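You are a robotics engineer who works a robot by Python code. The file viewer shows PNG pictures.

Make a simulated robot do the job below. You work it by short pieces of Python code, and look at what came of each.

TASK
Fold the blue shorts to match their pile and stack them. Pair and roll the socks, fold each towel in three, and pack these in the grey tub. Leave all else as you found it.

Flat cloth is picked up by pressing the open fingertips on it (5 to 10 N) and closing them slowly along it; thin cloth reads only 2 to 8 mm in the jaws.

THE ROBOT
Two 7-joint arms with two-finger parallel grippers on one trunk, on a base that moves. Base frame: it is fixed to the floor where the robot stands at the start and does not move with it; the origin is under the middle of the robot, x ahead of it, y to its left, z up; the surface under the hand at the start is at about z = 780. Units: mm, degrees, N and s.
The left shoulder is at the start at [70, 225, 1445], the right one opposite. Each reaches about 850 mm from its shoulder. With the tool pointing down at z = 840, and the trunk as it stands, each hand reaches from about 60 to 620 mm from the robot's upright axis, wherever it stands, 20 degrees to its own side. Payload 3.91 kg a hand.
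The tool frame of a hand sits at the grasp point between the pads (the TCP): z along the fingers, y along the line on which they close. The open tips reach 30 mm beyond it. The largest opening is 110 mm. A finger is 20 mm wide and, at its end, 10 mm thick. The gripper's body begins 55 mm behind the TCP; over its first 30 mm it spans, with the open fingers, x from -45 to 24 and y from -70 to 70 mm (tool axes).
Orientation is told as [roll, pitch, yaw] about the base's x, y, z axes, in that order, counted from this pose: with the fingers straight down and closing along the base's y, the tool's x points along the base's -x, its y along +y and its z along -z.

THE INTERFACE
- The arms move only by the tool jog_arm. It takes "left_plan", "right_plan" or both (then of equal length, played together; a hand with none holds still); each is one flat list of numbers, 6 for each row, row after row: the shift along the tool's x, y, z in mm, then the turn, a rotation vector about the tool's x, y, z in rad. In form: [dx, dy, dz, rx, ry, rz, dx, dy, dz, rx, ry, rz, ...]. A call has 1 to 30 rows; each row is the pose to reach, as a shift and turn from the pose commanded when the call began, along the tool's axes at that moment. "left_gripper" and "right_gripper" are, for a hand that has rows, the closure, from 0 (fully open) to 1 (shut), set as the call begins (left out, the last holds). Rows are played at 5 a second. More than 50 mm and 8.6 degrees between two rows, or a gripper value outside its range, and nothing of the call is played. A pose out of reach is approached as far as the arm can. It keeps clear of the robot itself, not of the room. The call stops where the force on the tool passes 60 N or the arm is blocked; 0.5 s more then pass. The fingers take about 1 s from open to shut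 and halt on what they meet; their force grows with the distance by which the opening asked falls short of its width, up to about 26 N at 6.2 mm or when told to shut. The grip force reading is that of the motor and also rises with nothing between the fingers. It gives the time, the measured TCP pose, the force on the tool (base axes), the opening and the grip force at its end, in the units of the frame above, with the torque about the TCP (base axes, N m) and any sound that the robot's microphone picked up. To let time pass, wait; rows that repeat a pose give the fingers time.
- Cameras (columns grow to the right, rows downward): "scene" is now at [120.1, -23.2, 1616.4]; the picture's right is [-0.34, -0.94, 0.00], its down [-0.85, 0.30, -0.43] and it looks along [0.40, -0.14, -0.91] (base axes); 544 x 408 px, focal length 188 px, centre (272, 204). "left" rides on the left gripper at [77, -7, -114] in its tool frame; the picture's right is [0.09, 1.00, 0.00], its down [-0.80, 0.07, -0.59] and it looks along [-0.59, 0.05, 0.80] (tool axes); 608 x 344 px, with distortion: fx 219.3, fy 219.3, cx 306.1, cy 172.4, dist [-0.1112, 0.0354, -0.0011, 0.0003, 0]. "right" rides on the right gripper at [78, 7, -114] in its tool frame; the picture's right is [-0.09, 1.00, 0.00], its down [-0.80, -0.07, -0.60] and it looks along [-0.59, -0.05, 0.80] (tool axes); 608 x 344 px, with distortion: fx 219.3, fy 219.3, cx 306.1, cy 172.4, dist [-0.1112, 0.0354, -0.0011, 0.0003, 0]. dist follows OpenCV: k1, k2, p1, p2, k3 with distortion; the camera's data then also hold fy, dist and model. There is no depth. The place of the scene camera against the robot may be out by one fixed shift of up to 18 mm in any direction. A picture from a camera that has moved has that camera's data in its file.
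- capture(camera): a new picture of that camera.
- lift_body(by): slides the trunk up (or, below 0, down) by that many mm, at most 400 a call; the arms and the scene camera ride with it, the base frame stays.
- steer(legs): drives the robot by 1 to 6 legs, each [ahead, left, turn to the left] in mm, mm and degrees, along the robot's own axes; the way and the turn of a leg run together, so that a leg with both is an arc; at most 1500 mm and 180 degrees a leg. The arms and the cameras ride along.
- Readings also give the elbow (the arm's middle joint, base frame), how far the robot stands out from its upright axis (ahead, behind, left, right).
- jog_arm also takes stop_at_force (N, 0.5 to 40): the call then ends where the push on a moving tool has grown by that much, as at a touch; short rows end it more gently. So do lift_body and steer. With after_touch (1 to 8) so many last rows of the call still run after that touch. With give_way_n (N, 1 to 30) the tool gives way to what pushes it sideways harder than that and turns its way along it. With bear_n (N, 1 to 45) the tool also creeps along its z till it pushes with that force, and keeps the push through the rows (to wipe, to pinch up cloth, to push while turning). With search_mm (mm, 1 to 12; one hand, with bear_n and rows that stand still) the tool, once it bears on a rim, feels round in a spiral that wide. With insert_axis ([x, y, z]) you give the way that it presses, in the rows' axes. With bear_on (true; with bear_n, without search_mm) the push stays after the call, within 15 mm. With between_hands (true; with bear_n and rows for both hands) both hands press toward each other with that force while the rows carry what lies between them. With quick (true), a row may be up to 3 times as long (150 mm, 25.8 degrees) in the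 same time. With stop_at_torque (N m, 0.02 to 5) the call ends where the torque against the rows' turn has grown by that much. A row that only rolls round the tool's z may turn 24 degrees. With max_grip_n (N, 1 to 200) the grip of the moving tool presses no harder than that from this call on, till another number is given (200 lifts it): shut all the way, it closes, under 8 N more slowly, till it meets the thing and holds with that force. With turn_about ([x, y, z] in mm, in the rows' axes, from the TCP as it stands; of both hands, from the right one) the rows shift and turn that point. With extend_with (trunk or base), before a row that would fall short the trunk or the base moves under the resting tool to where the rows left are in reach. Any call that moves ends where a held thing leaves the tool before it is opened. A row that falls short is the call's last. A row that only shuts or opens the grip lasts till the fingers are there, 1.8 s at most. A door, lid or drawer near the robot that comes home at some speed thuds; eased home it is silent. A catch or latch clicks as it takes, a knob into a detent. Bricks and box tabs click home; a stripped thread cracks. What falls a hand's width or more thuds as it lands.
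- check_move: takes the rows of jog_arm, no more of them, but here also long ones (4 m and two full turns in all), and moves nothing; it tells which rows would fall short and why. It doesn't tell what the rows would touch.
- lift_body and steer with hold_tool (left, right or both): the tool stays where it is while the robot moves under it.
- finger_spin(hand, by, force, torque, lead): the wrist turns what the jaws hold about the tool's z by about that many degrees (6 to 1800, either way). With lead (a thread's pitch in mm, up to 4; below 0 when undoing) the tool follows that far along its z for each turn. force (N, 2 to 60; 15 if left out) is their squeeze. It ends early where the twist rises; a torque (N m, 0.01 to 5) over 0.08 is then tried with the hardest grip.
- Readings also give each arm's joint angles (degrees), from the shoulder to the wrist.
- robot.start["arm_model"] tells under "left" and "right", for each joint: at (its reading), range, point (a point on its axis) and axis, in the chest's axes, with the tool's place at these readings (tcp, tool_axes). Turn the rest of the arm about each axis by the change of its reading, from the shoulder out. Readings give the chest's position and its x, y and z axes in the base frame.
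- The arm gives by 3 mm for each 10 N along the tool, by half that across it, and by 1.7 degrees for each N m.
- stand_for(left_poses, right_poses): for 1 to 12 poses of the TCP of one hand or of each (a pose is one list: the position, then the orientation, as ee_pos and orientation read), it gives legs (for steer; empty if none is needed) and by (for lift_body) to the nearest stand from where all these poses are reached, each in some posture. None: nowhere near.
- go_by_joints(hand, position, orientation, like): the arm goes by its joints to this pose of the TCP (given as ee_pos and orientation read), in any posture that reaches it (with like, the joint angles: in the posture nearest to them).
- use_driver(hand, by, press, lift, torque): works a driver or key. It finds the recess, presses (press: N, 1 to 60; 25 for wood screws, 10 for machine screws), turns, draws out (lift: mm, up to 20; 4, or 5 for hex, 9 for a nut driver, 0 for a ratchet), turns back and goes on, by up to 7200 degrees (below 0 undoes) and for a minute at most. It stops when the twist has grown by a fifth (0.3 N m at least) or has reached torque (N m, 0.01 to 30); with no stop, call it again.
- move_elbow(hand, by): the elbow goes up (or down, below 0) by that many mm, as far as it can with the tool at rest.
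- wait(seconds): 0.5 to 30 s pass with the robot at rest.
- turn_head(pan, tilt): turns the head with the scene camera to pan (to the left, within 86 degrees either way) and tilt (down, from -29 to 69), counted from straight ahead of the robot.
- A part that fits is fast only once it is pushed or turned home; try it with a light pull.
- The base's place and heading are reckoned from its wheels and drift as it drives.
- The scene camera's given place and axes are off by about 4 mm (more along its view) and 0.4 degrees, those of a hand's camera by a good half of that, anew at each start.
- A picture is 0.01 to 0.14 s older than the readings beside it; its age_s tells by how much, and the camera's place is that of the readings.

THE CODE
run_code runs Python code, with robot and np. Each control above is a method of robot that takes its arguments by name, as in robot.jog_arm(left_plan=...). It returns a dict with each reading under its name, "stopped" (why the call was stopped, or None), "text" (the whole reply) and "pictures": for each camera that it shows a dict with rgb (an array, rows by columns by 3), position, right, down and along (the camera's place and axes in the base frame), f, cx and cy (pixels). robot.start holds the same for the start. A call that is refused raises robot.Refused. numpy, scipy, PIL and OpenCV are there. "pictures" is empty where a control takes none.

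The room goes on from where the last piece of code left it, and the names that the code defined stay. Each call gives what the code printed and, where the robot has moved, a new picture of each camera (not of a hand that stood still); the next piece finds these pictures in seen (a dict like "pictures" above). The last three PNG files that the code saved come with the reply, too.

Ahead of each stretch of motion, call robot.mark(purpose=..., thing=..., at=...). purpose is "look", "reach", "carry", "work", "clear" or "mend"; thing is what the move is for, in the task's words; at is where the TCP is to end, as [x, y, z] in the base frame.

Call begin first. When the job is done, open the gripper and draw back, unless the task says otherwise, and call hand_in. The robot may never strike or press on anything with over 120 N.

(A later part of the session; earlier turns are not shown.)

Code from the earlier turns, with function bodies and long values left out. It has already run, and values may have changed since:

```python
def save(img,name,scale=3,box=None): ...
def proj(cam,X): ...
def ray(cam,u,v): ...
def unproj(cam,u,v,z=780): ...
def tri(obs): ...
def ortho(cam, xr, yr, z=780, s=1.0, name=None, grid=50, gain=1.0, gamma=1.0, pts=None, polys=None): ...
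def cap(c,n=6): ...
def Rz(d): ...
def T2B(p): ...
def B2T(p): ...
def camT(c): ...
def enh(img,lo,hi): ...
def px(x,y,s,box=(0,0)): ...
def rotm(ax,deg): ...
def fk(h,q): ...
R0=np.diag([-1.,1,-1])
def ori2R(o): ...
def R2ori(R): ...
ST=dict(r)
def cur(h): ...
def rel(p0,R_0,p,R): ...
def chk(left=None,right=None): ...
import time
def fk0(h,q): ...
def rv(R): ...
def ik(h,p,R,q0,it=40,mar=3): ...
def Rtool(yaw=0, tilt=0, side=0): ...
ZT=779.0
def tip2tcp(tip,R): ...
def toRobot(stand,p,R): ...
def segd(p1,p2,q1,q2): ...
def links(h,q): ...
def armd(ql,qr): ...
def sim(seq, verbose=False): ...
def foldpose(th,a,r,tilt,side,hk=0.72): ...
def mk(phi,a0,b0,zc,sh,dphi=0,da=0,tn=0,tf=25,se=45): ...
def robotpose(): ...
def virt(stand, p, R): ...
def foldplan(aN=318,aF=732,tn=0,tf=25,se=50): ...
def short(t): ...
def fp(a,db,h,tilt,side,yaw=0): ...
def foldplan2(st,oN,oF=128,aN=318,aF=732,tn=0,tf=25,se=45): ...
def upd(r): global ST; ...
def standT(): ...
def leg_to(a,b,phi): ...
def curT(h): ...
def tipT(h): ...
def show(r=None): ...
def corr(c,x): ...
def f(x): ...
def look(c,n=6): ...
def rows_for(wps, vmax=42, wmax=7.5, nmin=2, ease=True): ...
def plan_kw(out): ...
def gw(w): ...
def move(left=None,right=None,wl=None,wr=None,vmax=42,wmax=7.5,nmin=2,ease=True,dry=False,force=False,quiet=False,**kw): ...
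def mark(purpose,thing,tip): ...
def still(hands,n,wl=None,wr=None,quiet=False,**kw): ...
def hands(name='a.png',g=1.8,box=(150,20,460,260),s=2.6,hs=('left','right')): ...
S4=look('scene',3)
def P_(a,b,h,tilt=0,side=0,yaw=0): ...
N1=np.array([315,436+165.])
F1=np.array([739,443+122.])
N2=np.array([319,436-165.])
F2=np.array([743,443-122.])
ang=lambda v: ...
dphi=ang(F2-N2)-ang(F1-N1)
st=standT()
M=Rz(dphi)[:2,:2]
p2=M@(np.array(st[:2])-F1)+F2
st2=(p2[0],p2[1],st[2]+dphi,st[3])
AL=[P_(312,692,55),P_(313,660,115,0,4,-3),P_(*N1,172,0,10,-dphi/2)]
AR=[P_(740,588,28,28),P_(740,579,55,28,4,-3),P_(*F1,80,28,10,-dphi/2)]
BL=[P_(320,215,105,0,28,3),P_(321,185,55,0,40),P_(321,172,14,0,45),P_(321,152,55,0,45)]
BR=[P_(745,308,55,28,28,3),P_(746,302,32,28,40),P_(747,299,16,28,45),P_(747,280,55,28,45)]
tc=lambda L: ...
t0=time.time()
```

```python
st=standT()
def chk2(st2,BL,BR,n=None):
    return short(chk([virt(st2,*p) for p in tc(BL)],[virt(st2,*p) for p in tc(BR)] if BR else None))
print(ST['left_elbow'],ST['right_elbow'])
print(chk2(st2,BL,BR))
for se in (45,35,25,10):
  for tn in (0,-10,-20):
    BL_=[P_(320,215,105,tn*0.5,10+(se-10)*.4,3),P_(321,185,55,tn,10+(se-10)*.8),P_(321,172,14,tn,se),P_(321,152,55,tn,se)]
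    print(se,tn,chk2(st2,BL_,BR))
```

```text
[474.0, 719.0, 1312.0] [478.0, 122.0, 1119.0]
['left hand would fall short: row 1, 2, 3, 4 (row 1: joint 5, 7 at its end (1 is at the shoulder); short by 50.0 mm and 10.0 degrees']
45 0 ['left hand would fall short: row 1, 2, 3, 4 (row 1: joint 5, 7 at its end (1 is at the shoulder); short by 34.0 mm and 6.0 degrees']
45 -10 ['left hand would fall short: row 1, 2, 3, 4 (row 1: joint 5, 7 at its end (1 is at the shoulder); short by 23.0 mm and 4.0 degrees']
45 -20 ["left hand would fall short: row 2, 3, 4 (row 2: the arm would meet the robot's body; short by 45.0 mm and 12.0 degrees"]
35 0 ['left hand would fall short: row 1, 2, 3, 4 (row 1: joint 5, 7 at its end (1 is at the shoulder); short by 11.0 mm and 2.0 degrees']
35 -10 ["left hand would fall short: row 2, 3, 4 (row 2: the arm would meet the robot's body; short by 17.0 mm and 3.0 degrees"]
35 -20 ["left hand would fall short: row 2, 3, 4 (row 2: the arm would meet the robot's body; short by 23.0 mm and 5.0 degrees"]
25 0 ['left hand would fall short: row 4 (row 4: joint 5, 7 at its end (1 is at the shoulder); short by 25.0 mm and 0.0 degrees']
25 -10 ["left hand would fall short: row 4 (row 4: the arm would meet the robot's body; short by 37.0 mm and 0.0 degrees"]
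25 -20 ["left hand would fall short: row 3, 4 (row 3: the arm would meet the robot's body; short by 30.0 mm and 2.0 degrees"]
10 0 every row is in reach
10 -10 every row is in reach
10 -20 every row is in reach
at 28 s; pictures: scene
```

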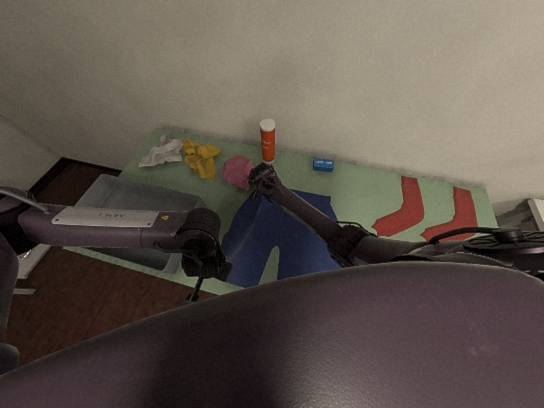

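```python
for dst in [(0,0,0,0),(0,-60,0,0),(-30,-60,0,0),(0,0,0,45),(-20,-60,0,45)]:
  s2=tuple(np.array(st2)+dst)
  for se in (45,30):
    BL_=[P_(319,271,169,0,10,dphi/2),P_(320,225,110,0,10,3),P_(321,190,60,0,12),P_(321,178,30,0,se*0.6),P_(321,172,14,0,se),P_(321,155,45,0,se)]
    BR_=[P_(743,321,77,28,10,dphi/2),P_(745,310,60,28,15,3),P_(745,305,45,28,25,3),P_(746,302,32,28,40),P_(747,299,16,28,45),P_(747,280,55,28,45)]
    print(dst,se,chk2(s2,BL_,BR_))
```

```text
(0, 0, 0, 0) 45 ['left hand would fall short: row 5, 6 (row 5: joint 5, 7 at its end (1 is at the shoulder); short by 25.0 mm and 18.0 degrees']
(0, 0, 0, 0) 30 ['left hand would fall short: row 5, 6 (row 5: joint 5, 7 at its end (1 is at the shoulder); short by 5.0 mm and 3.0 degrees']
(0, -60, 0, 0) 45 ['left hand would fall short: row 5, 6 (row 5: joint 5, 7 at its end (1 is at the shoulder); short by 16.0 mm and 12.0 degrees']
(0, -60, 0, 0) 30 ['left hand would fall short: row 6 (row 6: joint 5, 7 at its end (1 is at the shoulder); short by 13.0 mm and 0.0 degrees']
(-30, -60, 0, 0) 45 ["left hand would fall short: row 5, 6 (row 5: the arm would meet the robot's body; short by 14.0 mm and 10.0 degrees"]
(-30, -60, 0, 0) 30 every row is in reach
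(0, 0, 0, 45) 45 ["left hand would fall short: row 5, 6 (row 5: the arm would meet the robot's body; short by 21.0 mm and 15.0 degrees"]
(0, 0, 0, 45) 30 every row is in reach
(-20, -60, 0, 45) 45 ["left hand would fall short: row 5, 6 (row 5: the arm would meet the robot's body; short by 10.0 mm and 7.0 degrees", 'right hand would fall short: row 5 (row 5: joint 4 at its end (1 is at the shoulder); short by 10.0 mm and 3.0 degrees']
(-20, -60, 0, 45) 30 ['right hand would fall short: row 5 (row 5: the arm is stretched; short by 10.0 mm and 2.0 degrees']
at 28 s; pictures: scene
```

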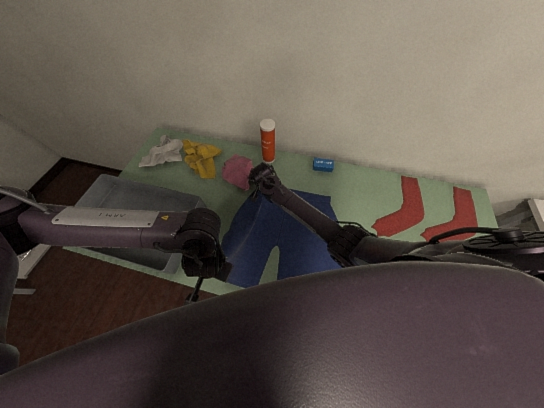

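```python
mark("work","blue shorts",[319,271,ZT+169])
t0=time.time()
s2=(st2[0]-4,st2[1]+3,st2[2]-0.5)
lg=leg_to(*s2);print(lg)
r=upd(robot.steer(legs=[lg]));show(r);print(time.time()-t0)
_=ortho(look('scene',2),(220,850),(-50,750),781,1.5,'o0.png',50,2.0,1.0)
```

```text
[-162.72267863381373, -320.96881835171706, 11.078613484317628]
t 31.0 stand [ 202.6    8.5   42.6 1394.2]
 left tip [308.1 285.3 947.7] ori [10.1  0.4  7. ] F [-1.3  1.1 -1.1] w 10.3 gf 22.7 q [  74   27 -113  126  -84  -33  158]
 right tip [730.1 342.3 855.1] ori [ 10.  -27.5   6.7] F [ 0.9  0.5 -1.8] w 5.1 gf 26.2 q [ 20   4 -33  66  14 -60  53]
41.17188858985901
at 31 s; pictures: scene, right, left, o0.png
```

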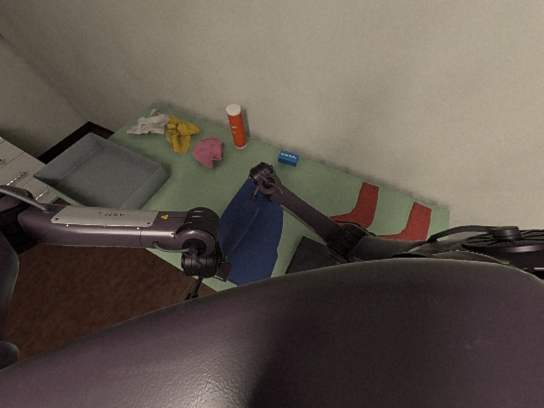

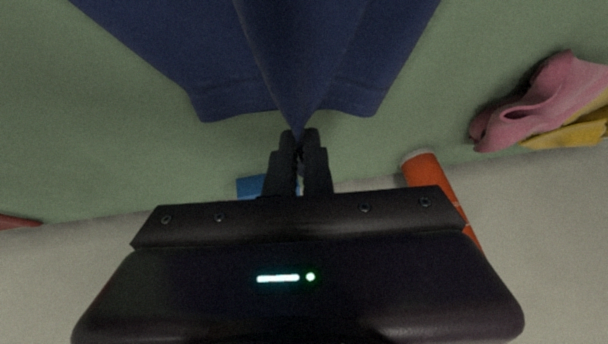

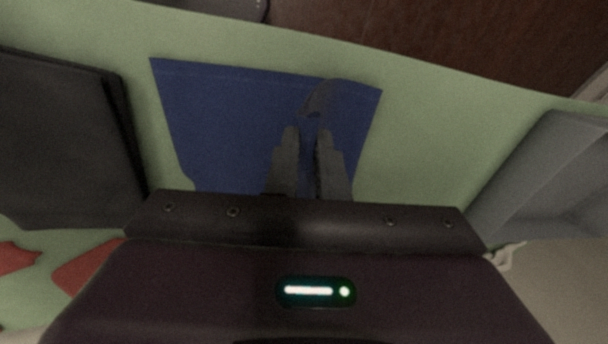

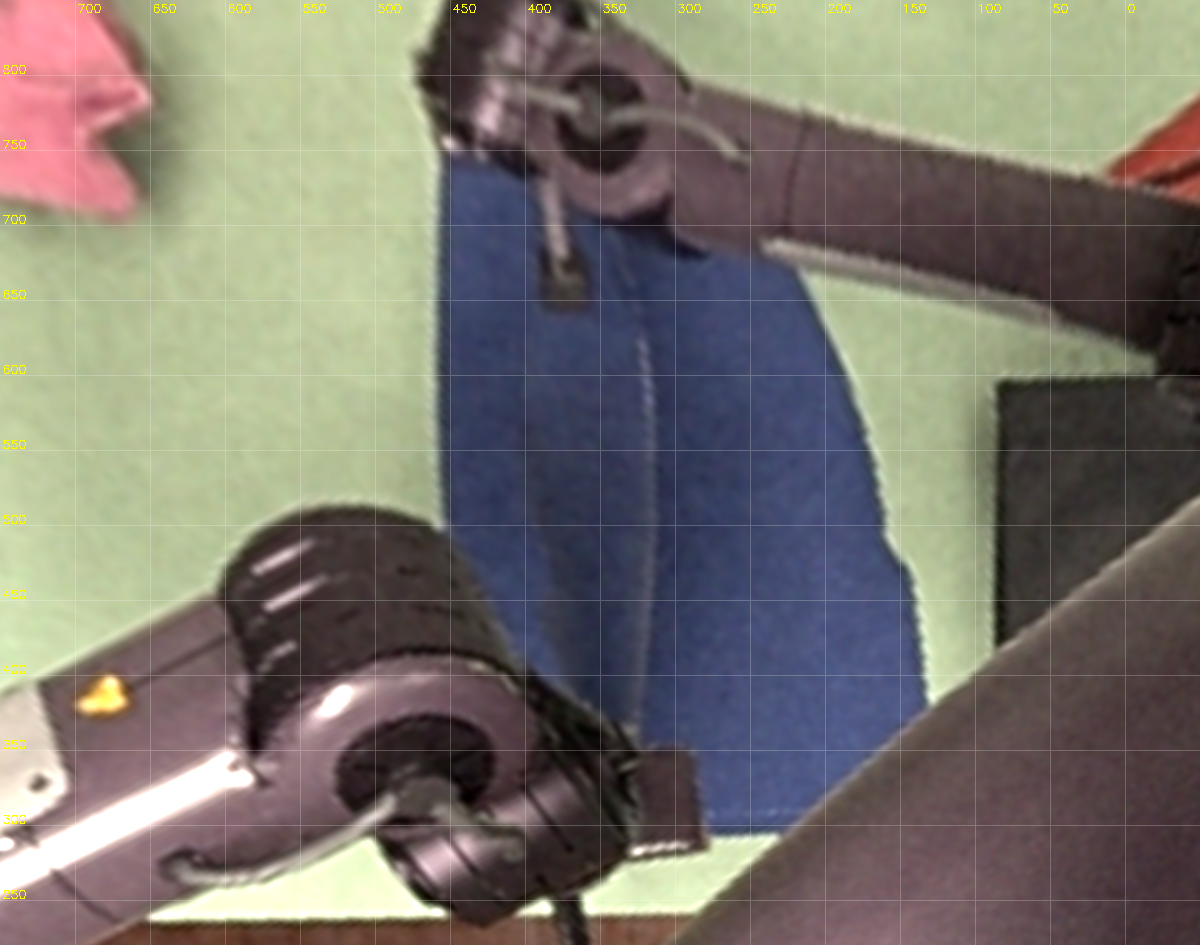

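```python
_=ortho(look('right',3),(620,850),(150,520),782,3,'o1.png',25,2.0,1.0,pts=[tipT('right')])
_=ortho(look('left',3),(220,650),(-100,520),782,2,'o2.png',25,2.0,1.0,pts=[tipT('left')])
```

```text
at 31 s; pictures: o1.png, o2.png
```

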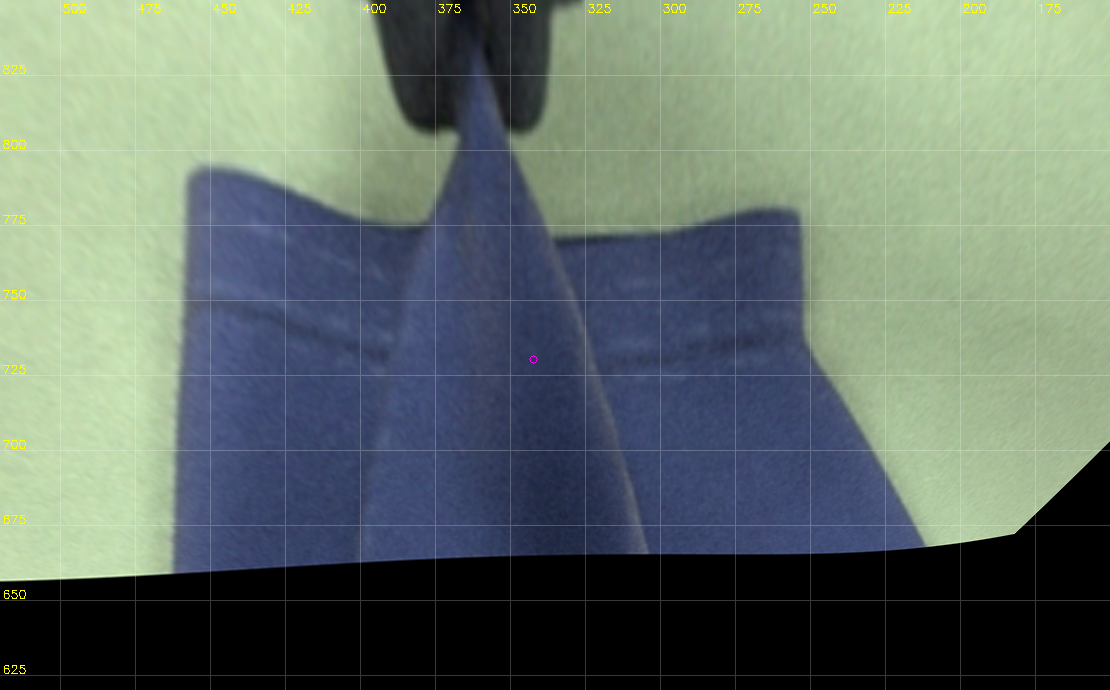

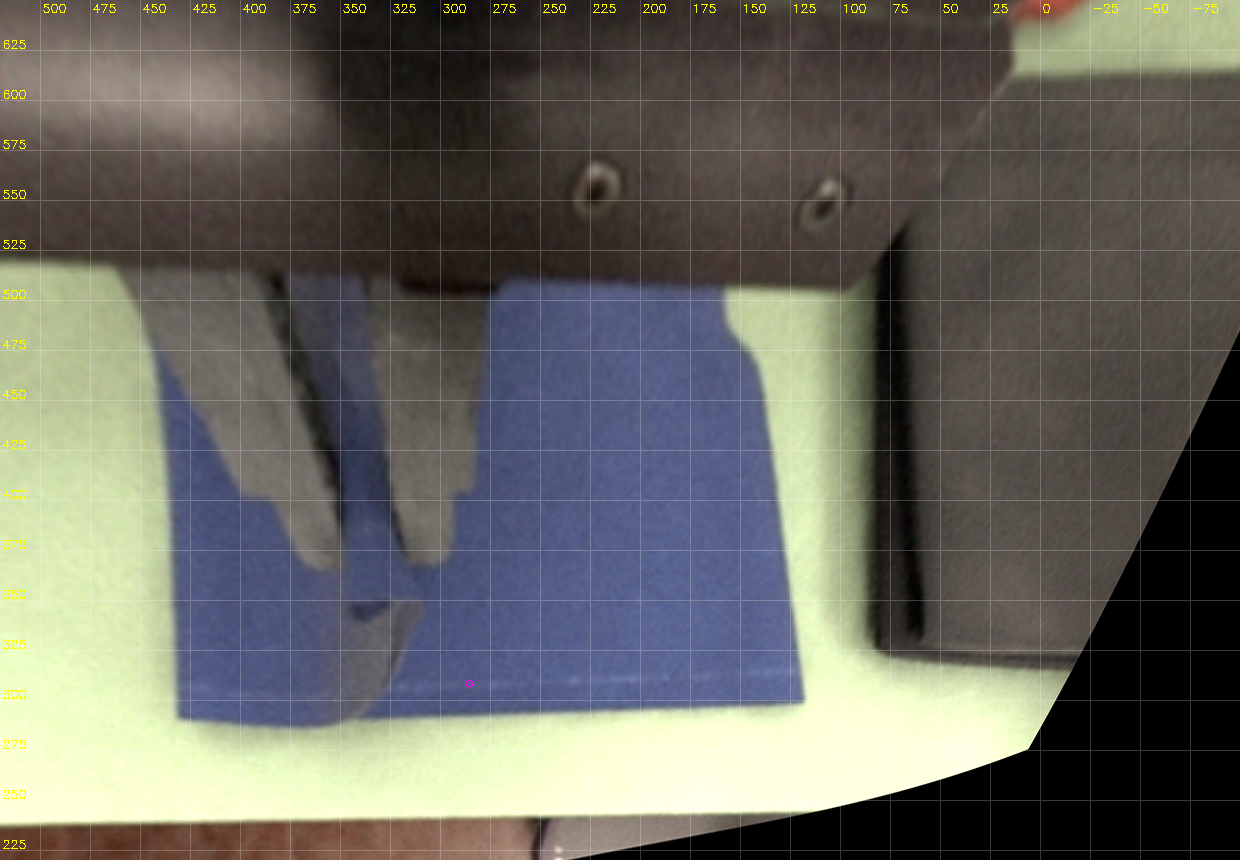

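```python
for se in (35,30,25,20):
    BL_=[P_(318,230,115,0,10,4),P_(324,190,60,0,12),P_(326,176,32,0,se*0.7),P_(327,170,16,0,se)]
    BR_=[P_(738,322,62,28,18,4),P_(743,308,45,28,28,2),P_(745,302,30,28,40),P_(745,299,20,28,48)]
    print(se);move(left=BL_,right=BR_,dry=True,vmax=30)
```

```text
35
rows 10 left hand would fall short: row 9, 10 (row 9: the arm would meet the robot's body; short by 15.0 mm and 7.0 degrees; another posture of the arm reaches the last pose; with extend_with the robot looks for a place from which the rows are in reach)
30
rows 9 left hand would fall short: row 8, 9 (row 8: the arm would meet the robot's body; short by 4.0 mm and 2.0 degrees; another posture of the arm reaches the last pose; with extend_with the robot looks for a place from which the rows are in reach)
25
rows 9 every row is in reach
20
rows 9 every row is in reach
at 31 s; pictures: scene
```

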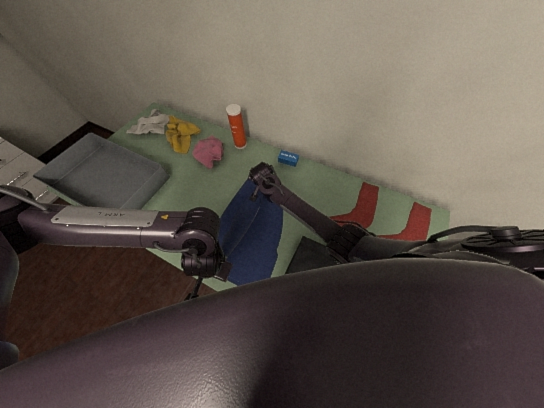

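```python
def hull(w=110):
    pts=[(x,y,z) for x in(-45,24) for y in(-70,70) for z in(-55,-85)]+[(x,y,-125) for x in(-45,35) for y in(-70,70)]
    cam=[(x,y,z) for x in(60,100) for y in(-28,28) for z in(-95,-135)]
    fin=[(x,s*(w/2+t),30) for x in(-10,10) for s in(-1,1) for t in (0,8)]
    return np.array(pts+cam,float),np.array(fin,float)
def clear(pose,w=10):
    tip,R=pose;b,f_=hull(w);p=tip2tcp(tip,R)
    return round((b@R.T+p)[:,2].min()-ZT),round((f_@R.T+p)[:,2].min()-ZT)
BL_=[P_(318,230,115,0,10,4),P_(324,190,60,0,12),P_(326,176,32,0,17),P_(327,169,16,0,25)]
BR_=[P_(738,322,62,28,18,4),P_(743,308,45,27,28,2),P_(745,302,32,25,36),P_(745,298,23,24,42)]
print([clear(p) for p in BL_],[clear(p) for p in BR_],clear(BR_[-1],30),clear(BL_[-1],30))
mark("work","blue shorts",BL_[-1][0])
move(left=BL_,right=BR_,vmax=30)
hands()
_=ortho(look('scene',2),(220,850),(-50,750),781,1.5,'o0.png',50,2.0,1.0)
```

```text
[(187, 113), (129, 57), (93, 28), (63, 11)] [(103, 54), (72, 35), (47, 21), (28, 11)] (28, 5) (63, 6)
t 34.1 stand [ 202.6    8.5   42.6 1395. ]
 left tip [326.2 170.1 794.4] ori [24.9  0.1  0.1] F [-0.8  0.1  0.9] w 10.3 gf 22.1 q [  50  -15 -132   81  -83  -44  166]
 right tip [745.  298.5 802. ] ori [ 42.1 -23.7  -0.2] F [ 2.8  0.6 -3.3] w 5.1 gf 26.2 q [  7   9  -9  63 -19 -20  60]
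 left joints allow a turn about the tool's z of: [0.0, 0.0] | right joints allow a turn about the tool's z of: [70.0, -340.0]
at 34 s; pictures: scene, right, left, a.png, o0.png
```

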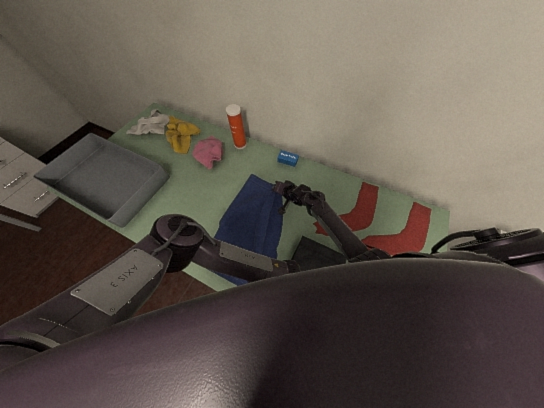

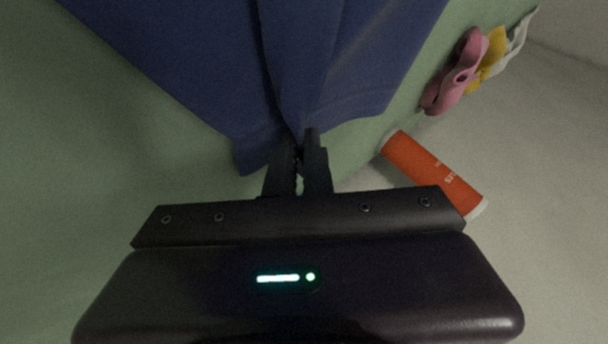

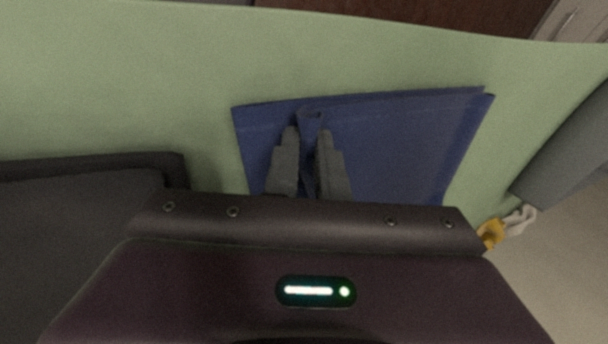

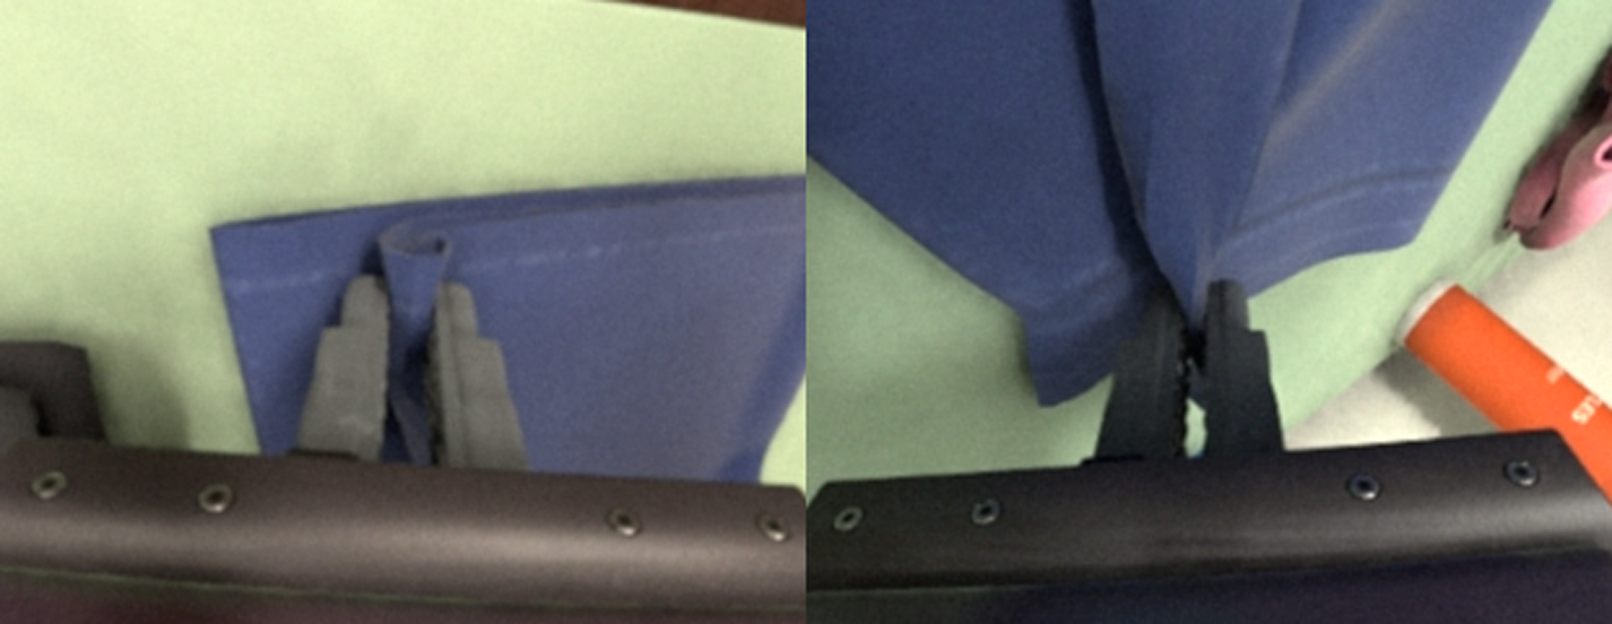

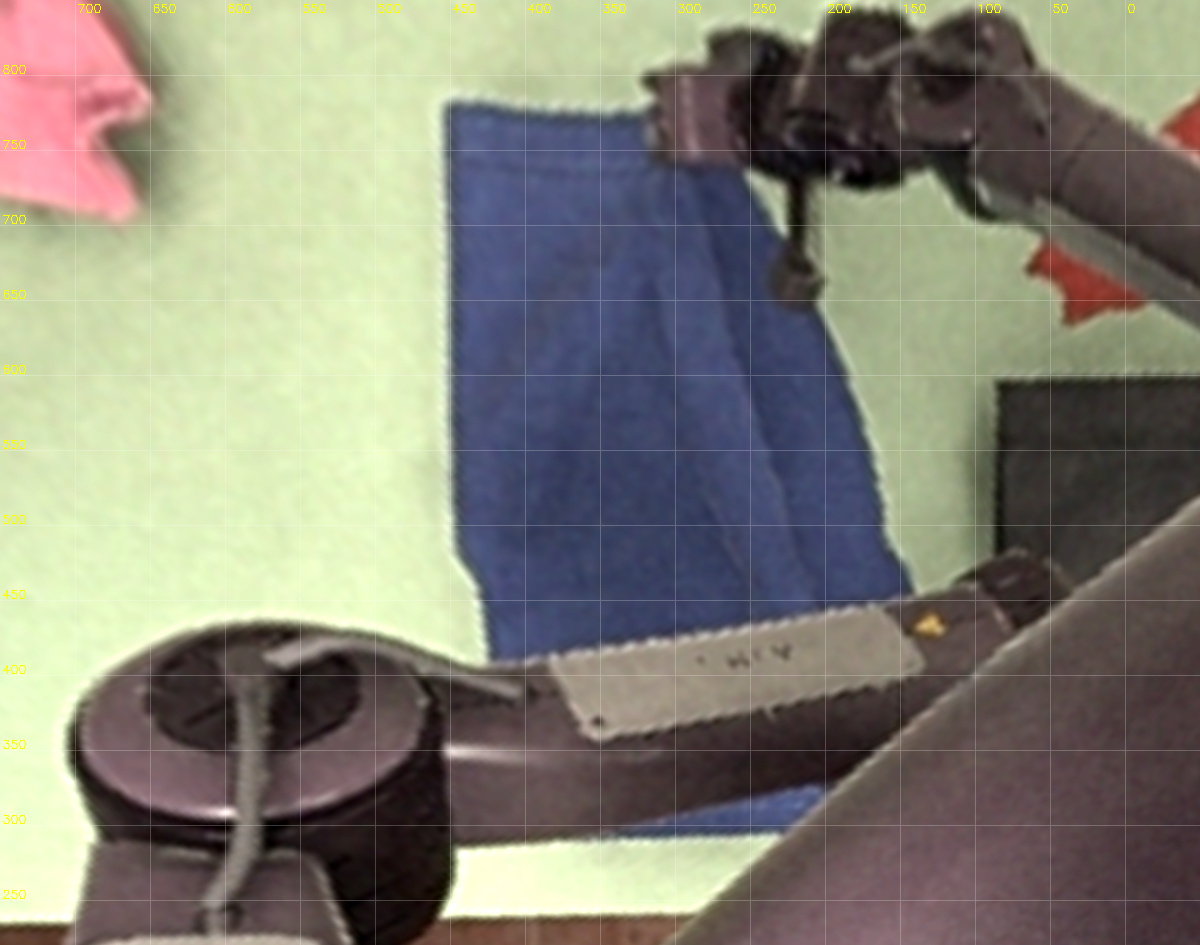

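```python
CL=[P_(327,168,14,0,20),P_(327,160,12,0,12),P_(327,140,10,0,3),P_(327,118,12,0,0),P_(327,112,50,0,0)]
CR=[P_(745,297,19,24,30),P_(745,290,16,24,15),P_(745,268,14,24,3),P_(745,243,15,24,0),P_(738,232,55,24,0)]
print([clear(p,28) for p in CL],[clear(p,28) for p in CR])
mark("work","blue shorts",CL[-1][0])
move(left=CL,right=CR,wl=28,wr=28,vmax=20)
hands()
_=ortho(look('scene',2),(220,850),(-50,750),781,1.5,'o0.png',50,2.0,1.0)
```

```text
[(70, 6), (81, 7), (91, 9), (97, 12), (135, 50)] [(45, 5), (65, 7), (78, 9), (83, 11), (123, 51)]
t 36.7 stand [ 202.6    8.5   42.6 1394.2]
 left tip [326.7 111.8 829.5] ori [ 0.4  0.  -0.1] F [ 1.3  0.1 -1.2] w 28.4 gf 0.1 q [  51    6 -117  101  -67  -44  143]
 right tip [737.1 232.3 833.6] ori [ -0.2 -24.2   0.1] F [ 0.7 -0.3 -2.9] w 28.2 gf 0.1 q [ 14  11 -33  74  22 -71  52]
 left joints allow a turn about the tool's z of: [140.0, -240.0] | right joints allow a turn about the tool's z of: [80.0, -360.0]
at 37 s; pictures: scene, right, left, a.png, o0.png
```

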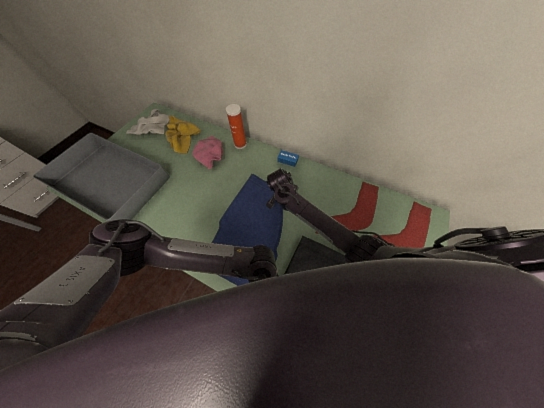

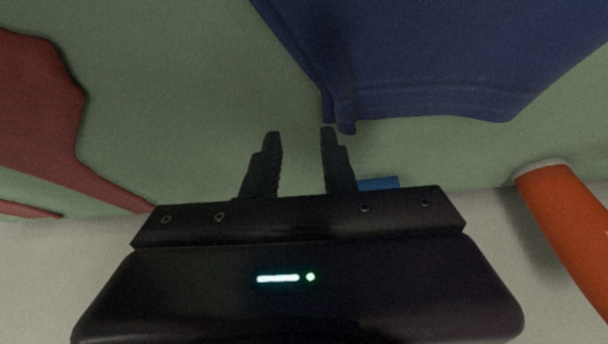

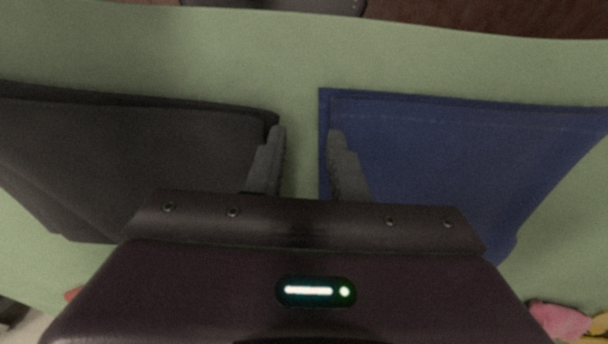

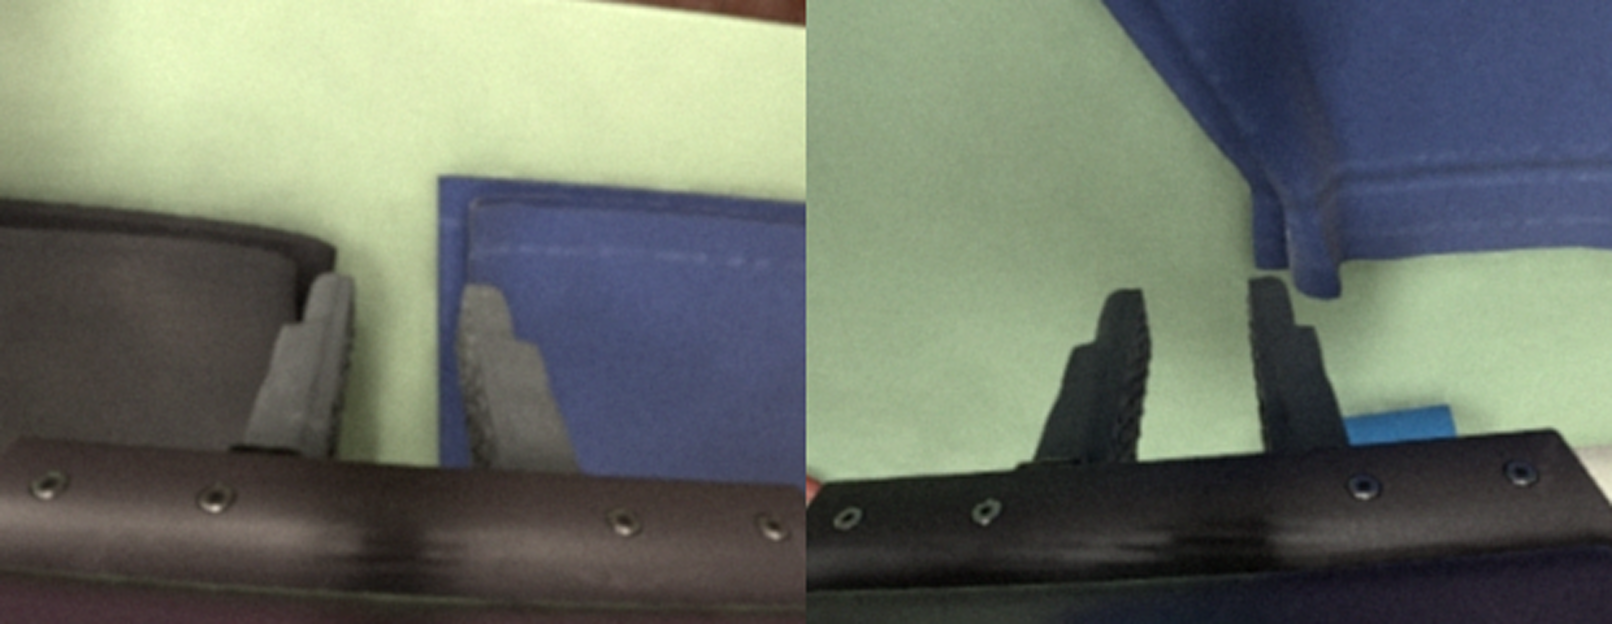

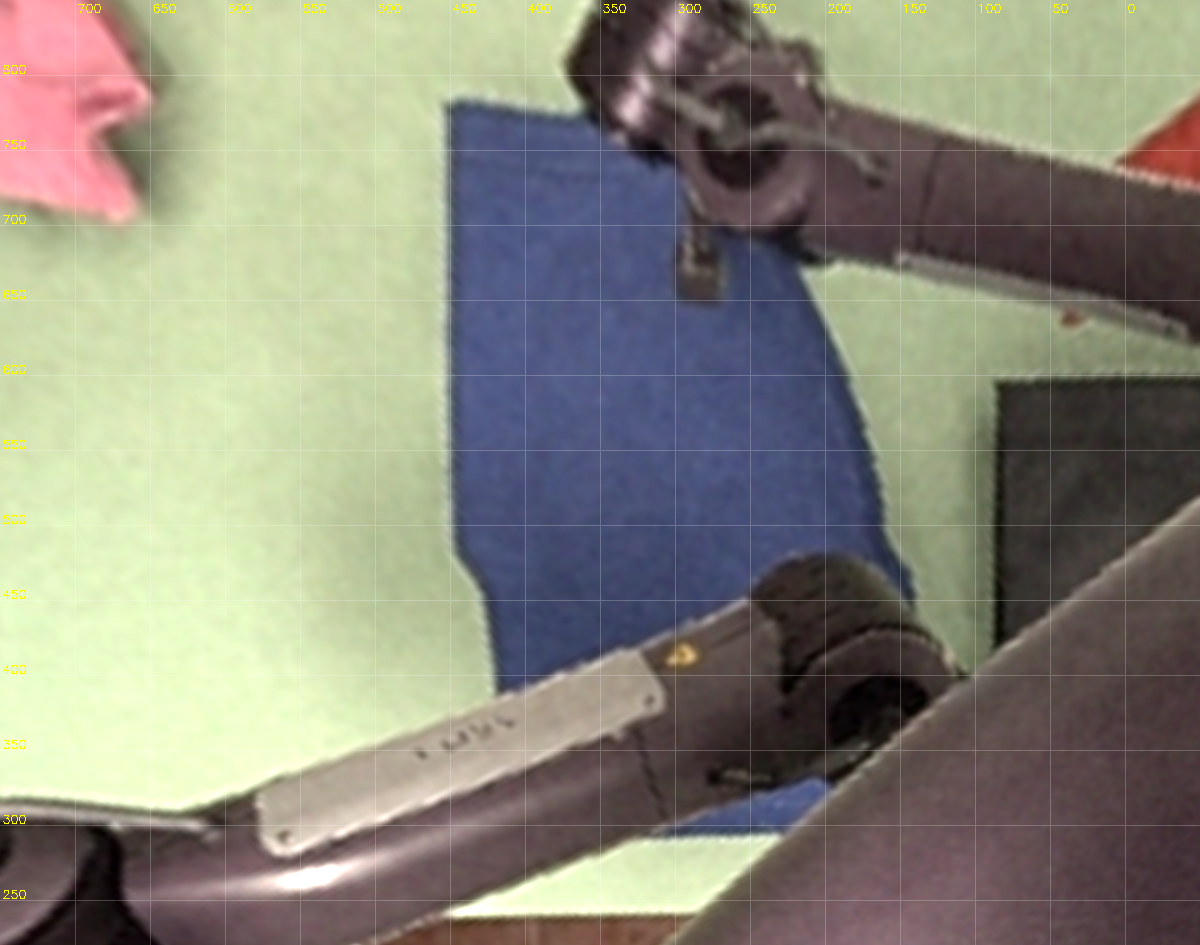

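```python
L5=look('left',4)
_=ortho(L5,(220,650),(-300,520),799,1.8,'o2.png',25,2.0,1.0)
def Rg(tilt,yaw,side=0): return rotm([0,1,0],-tilt)@rotm([1,0,0],side)@Rz(yaw)@R0
def G_(a,b,h,tilt=0,yaw=0,side=0): return ([a,b,ZT+h],Rg(tilt,yaw,side))
def crossplan(bl=435,br=182,db=-370):
    S=[(501,0,80,0),(501,0,3,0),(505,0,150,5),(560,0.3,290,20),(615,1,290,25),(612,1,262,25),(530,1,185,30),(440,1,105,42),(350,1,36,55),(300,1,80,50)]
    return [G_(a,bl+db*f,h,t,-90) for a,f,h,t in S],[G_(a,br+db*f,h,t,90) for a,f,h,t in S]
XL,XR=crossplan()
for s in [(60,130,0,1445),(30,130,0,1445),(90,130,0,1445),(60,100,0,1445)]:
    print(s,sim([(s,l,r_) for l,r_ in zip(tc(XL),tc(XR))]),chk2(s,XL,XR))
sim([((60,130,0,1445),l,r_) for l,r_ in zip(tc(XL),tc(XR))],True)
```

```text
(60, 130, 0, 1445) (np.float64(0.48270462402650705), np.float64(252.15662406923562)) ["left hand would fall short: row 9 (row 9: the arm would meet the robot's body; short by 38.0 mm and 4.0 degrees"]
(30, 130, 0, 1445) (np.float64(1.6415582983159416), np.float64(252.94400386442138)) ["left hand would fall short: row 9 (row 9: the arm would meet the robot's body; short by 10.0 mm and 1.0 degrees", "right hand would fall short: row 2 (row 2: the arm would meet the robot's body; short by 26.0 mm and 0.0 degrees"]
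(90, 130, 0, 1445) (np.float64(1.2943619266553754), np.float64(251.80304680962078)) ["left hand would fall short: row 9, 10 (row 9: the arm would meet the robot's body; short by 56.0 mm and 6.0 degrees"]
(60, 100, 0, 1445) (np.float64(3.7024838423493724), np.float64(249.02904223655608)) ["right hand would fall short: row 2 (row 2: the arm would meet the robot's body; short by 38.0 mm and 0.0 degrees"]
[  60  130    0 1445] 0 0 253 [  5.  11.  10.  75. -50. -77. -52.] [ 21.  -8. -37.  57. -29. -76. -24.]
[  60  130    0 1445] 0 0 253 [  9.  17.  -4.  58. -38. -61. -55.] [ 29. -13. -43.  30. -21. -58. -28.]
[  60  130    0 1445] 0 0 253 [  5.   2.  23.  88. -68. -87. -45.] [ 17.  -6. -35.  73. -38. -86. -17.]
[  60  130    0 1445] 0 0 253 [   9.  -14.   17.  108.  -72. -100.  -37.] [ 11.  -3. -16. 103. -48. -98. -26.]
[  60  130    0 1445] 0 0 253 [ 36.  -4. -40.  76. -57. -85.   7.] [ 16.  -3.  28.  98. -58. -88. -60.]
[  60  130    0 1445] 0 0 253 [ 37.  -1. -46.  74. -53. -80.   8.] [ 12.   2.  23.  96. -56. -81. -57.]
[  60  130    0 1445] 0 0 253 [ 36.  11. -73.  85. -36. -74.  18.] [-14.  13.  14. 106. -38. -58. -58.]
[  60  130    0 1445] 0 0 253 [  46.    7. -117.   84.   -4.  -76.   30.] [-37.  20.   4. 104.  -8. -24. -68.]
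[  60  130    0 1445] 0 0 252 [  38.  -15. -144.   62.  -18.  -84.   69.] [-43.  15.  -1.  85.   3.  13. -74.]
[  60  130    0 1445] 0 0 253 [  40.   -9. -135.   79.  -23.  -93.   68.] [-57.  17.   2. 101.   3.   6. -73.]
at 37 s; pictures: scene, o2.png
```

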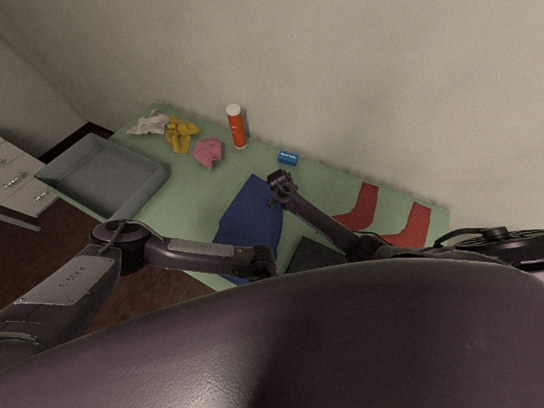

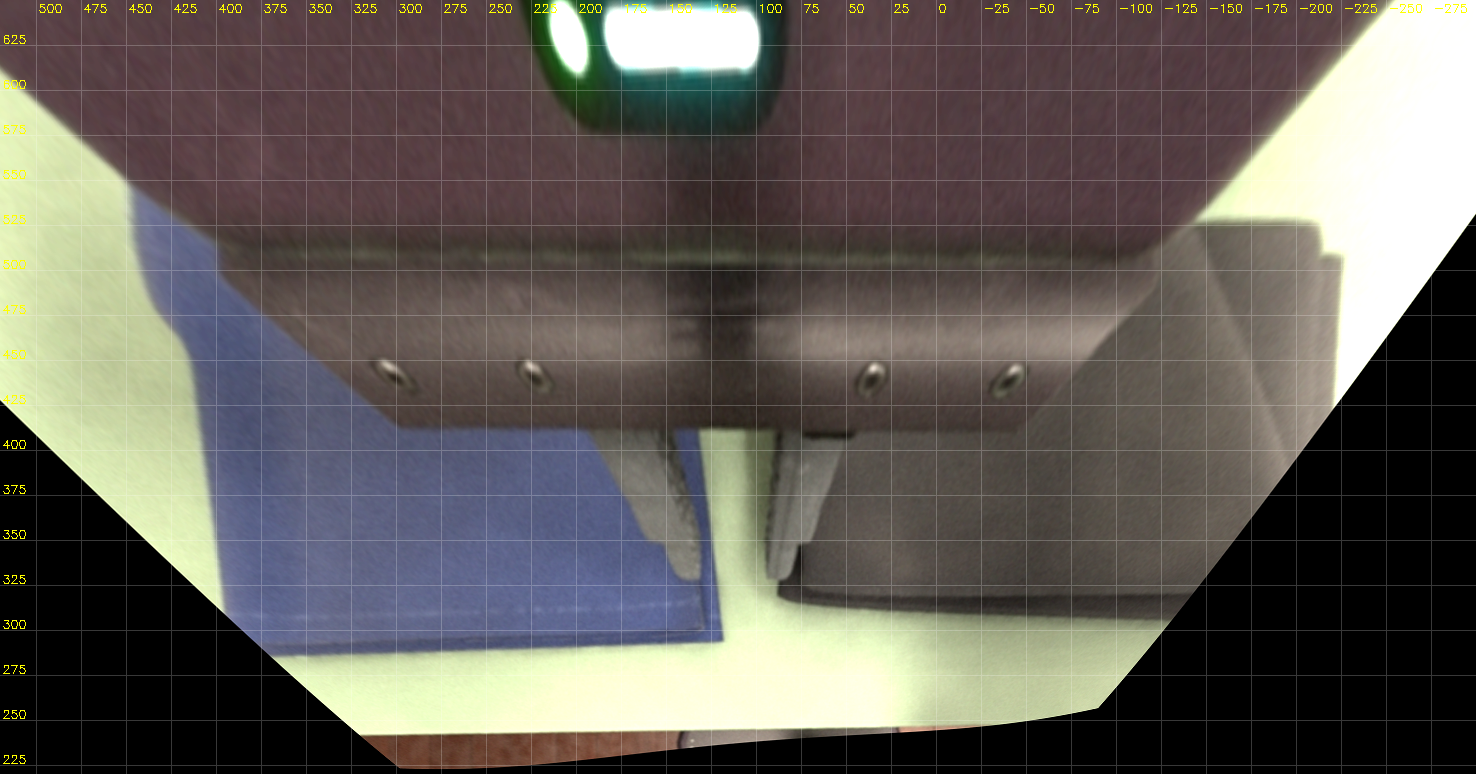

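```python
def multi(parts):
    L=[];Rr=[]
    for s,l,r_ in parts:
        if l: L+=[virt(s,*p) for p in tc(l)]
        if r_: Rr+=[virt(s,*p) for p in tc(r_)]
    return short(chk(L or None,Rr or None))
def crossplan(bl=435,br=182,db=-370):
    S1_=[(501,0,80,0),(501,0,3,0),(505,0,150,8),(540,0,290,22)]
    S2_=[(612,1,285,25),(610,1,262,25),(530,1,185,30),(440,1,105,42),(350,1,36,55),(300,1,80,50)]
    f=lambda S:([G_(a,bl+db*f,h,t,-90) for a,f,h,t in S],[G_(a,br+db*f,h,t,90) for a,f,h,t in S])
    return f(S1_),f(S2_)
X1,X2=crossplan()
for a1,a2 in [(60,60),(40,40),(60,30),(80,60)]:
    print(a1,a2,multi([((a1,308,0,1445),*X1),((a2,-62,0,1445),*X2)]))
```

```text
60 60 every row is in reach
40 40 every row is in reach
60 30 every row is in reach
80 60 every row is in reach
at 37 s; pictures: scene
```

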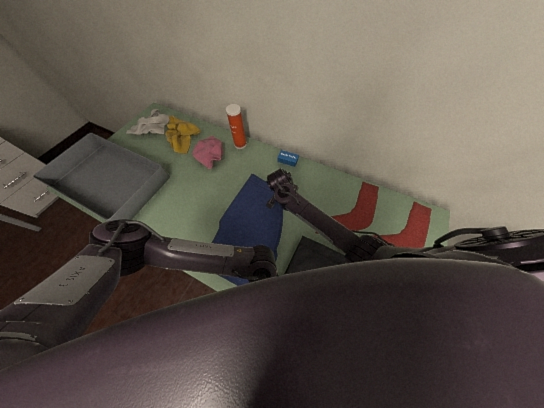

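```python
mark("reach","blue shorts",[501,435,ZT+80])
t0=time.time()
r=upd(robot.lift_body(by=50))
r=upd(robot.steer(legs=[leg_to(55,308,0)]));show(r)
r=upd(robot.turn_head(pan=0,tilt=62))
print(time.time()-t0)
S5=look('scene',3)
_=ortho(S5,(220,1050),(-550,950),782,1.05,'o0.png',50,1.5,1.0)
```

```text
t 40.5 stand [  54.   306.4   -2.5 1443.8]
 left tip [218.9 282.6 879.1] ori [  0.3   0.  -45.2] F [-1.  -0.1 -0.4] w 28.4 gf 0.1 q [  52    5 -117  101  -67  -44  143]
 right tip [594.3  76.9 883.2] ori [  0.  -24.1 -44.8] F [ 0.   0.3 -1.2] w 28.2 gf 0.0 q [ 14  11 -33  74  21 -71  53]
4.529928684234619
at 42 s; pictures: scene, right, left, o0.png
```

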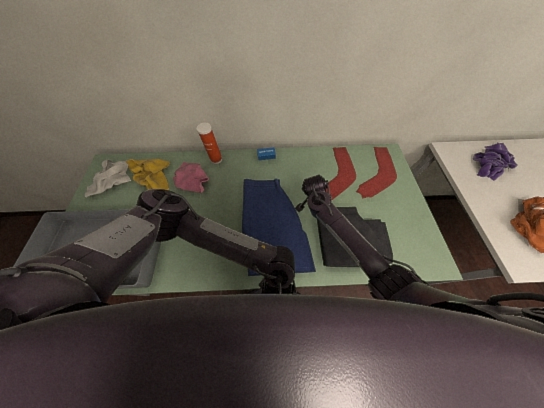

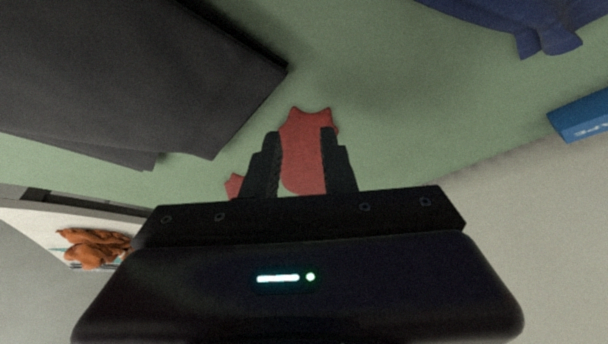

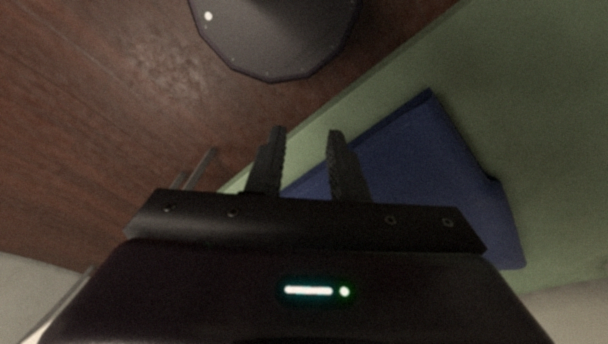

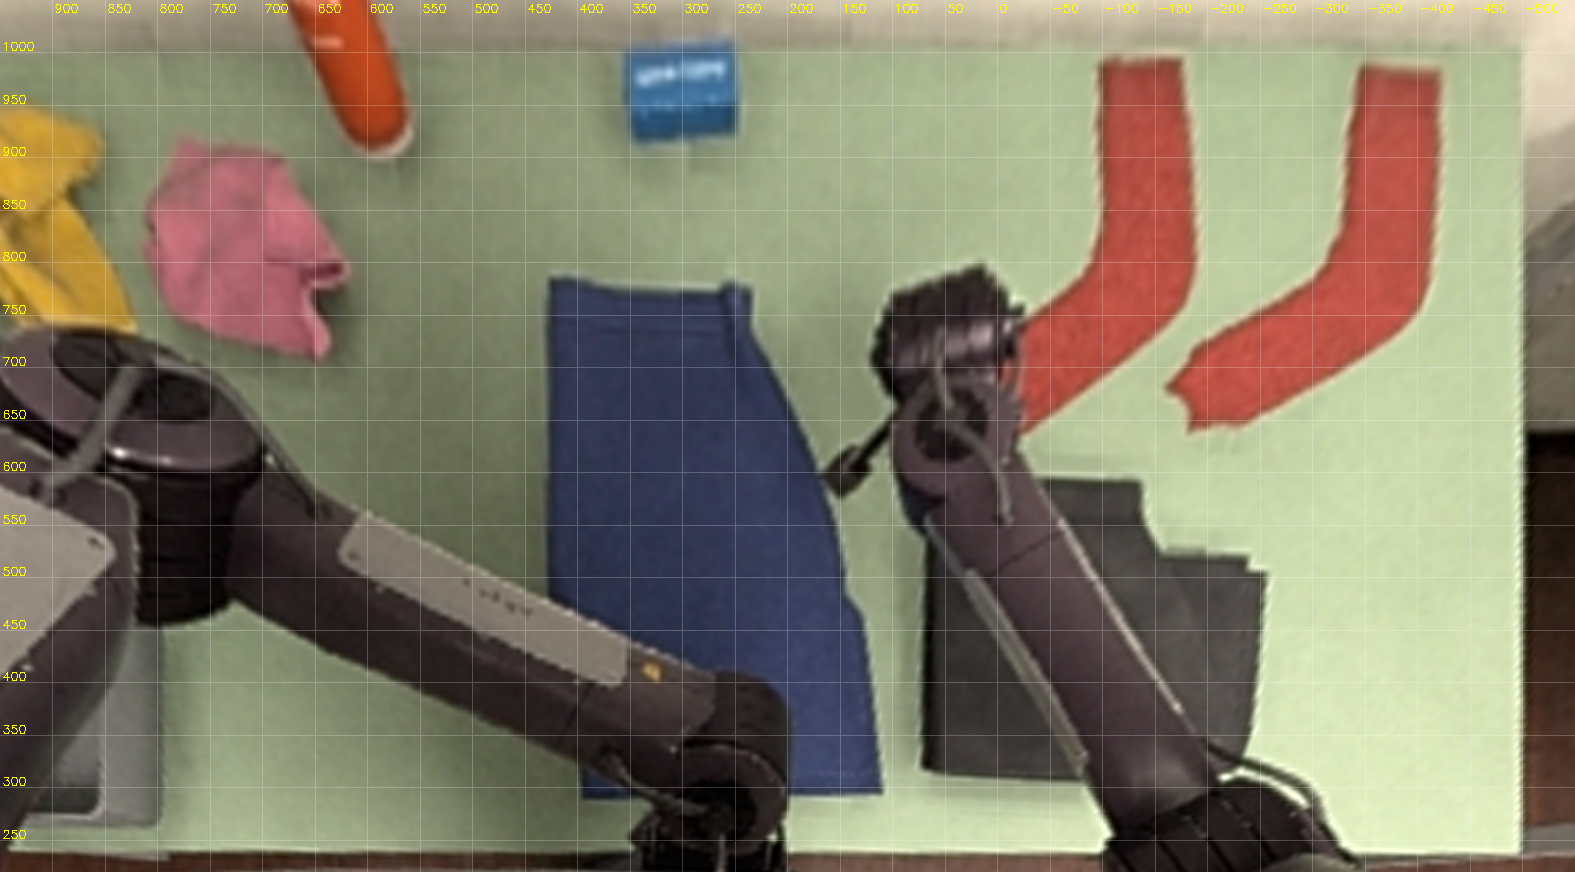

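```python
mark("reach","blue shorts",[497,406,ZT+50])
move(left=[G_(400,390,100,0,-75),G_(497,406,50,0,-90)],right=[G_(540,130,100,10,20),G_(497,172,50,0,90)],wl=60,wr=60,wmax=8)
print(ST['left_elbow'],ST['right_elbow'])
_=ortho(look('left',3),(350,650),(250,520),785,3,'o1.png',25,2.0,1.0,pts=[tipT('left')])
_=ortho(look('right',3),(350,650),(50,320),785,3,'o2.png',25,2.0,1.0,pts=[tipT('right')])
```

```text
t 46.5 stand [  54.   306.9   -2.5 1443.9]
 left tip [497.4 405.3 828.9] ori [ -0.2  -0.1 -89.9] F [-0.6 -0.7 -1.9] w 60.3 gf 0.1 q [  67   18 -121   70  -47   -9   57]
 right tip [497.8 172.6 829. ] ori [ 0.   0.  89.8] F [ 2.6 -1.1  1.2] w 60.1 gf 0.0 q [ 16  11 -28  66 -51 -68 -18]
 left joints allow a turn about the tool's z of: [240.0, -270.0] | right joints allow a turn about the tool's z of: [180.0, -240.0]
[544.0, 465.0, 1320.0] [211.0, -33.0, 1164.0]
at 47 s; pictures: scene, right, left, o1.png, o2.png
```

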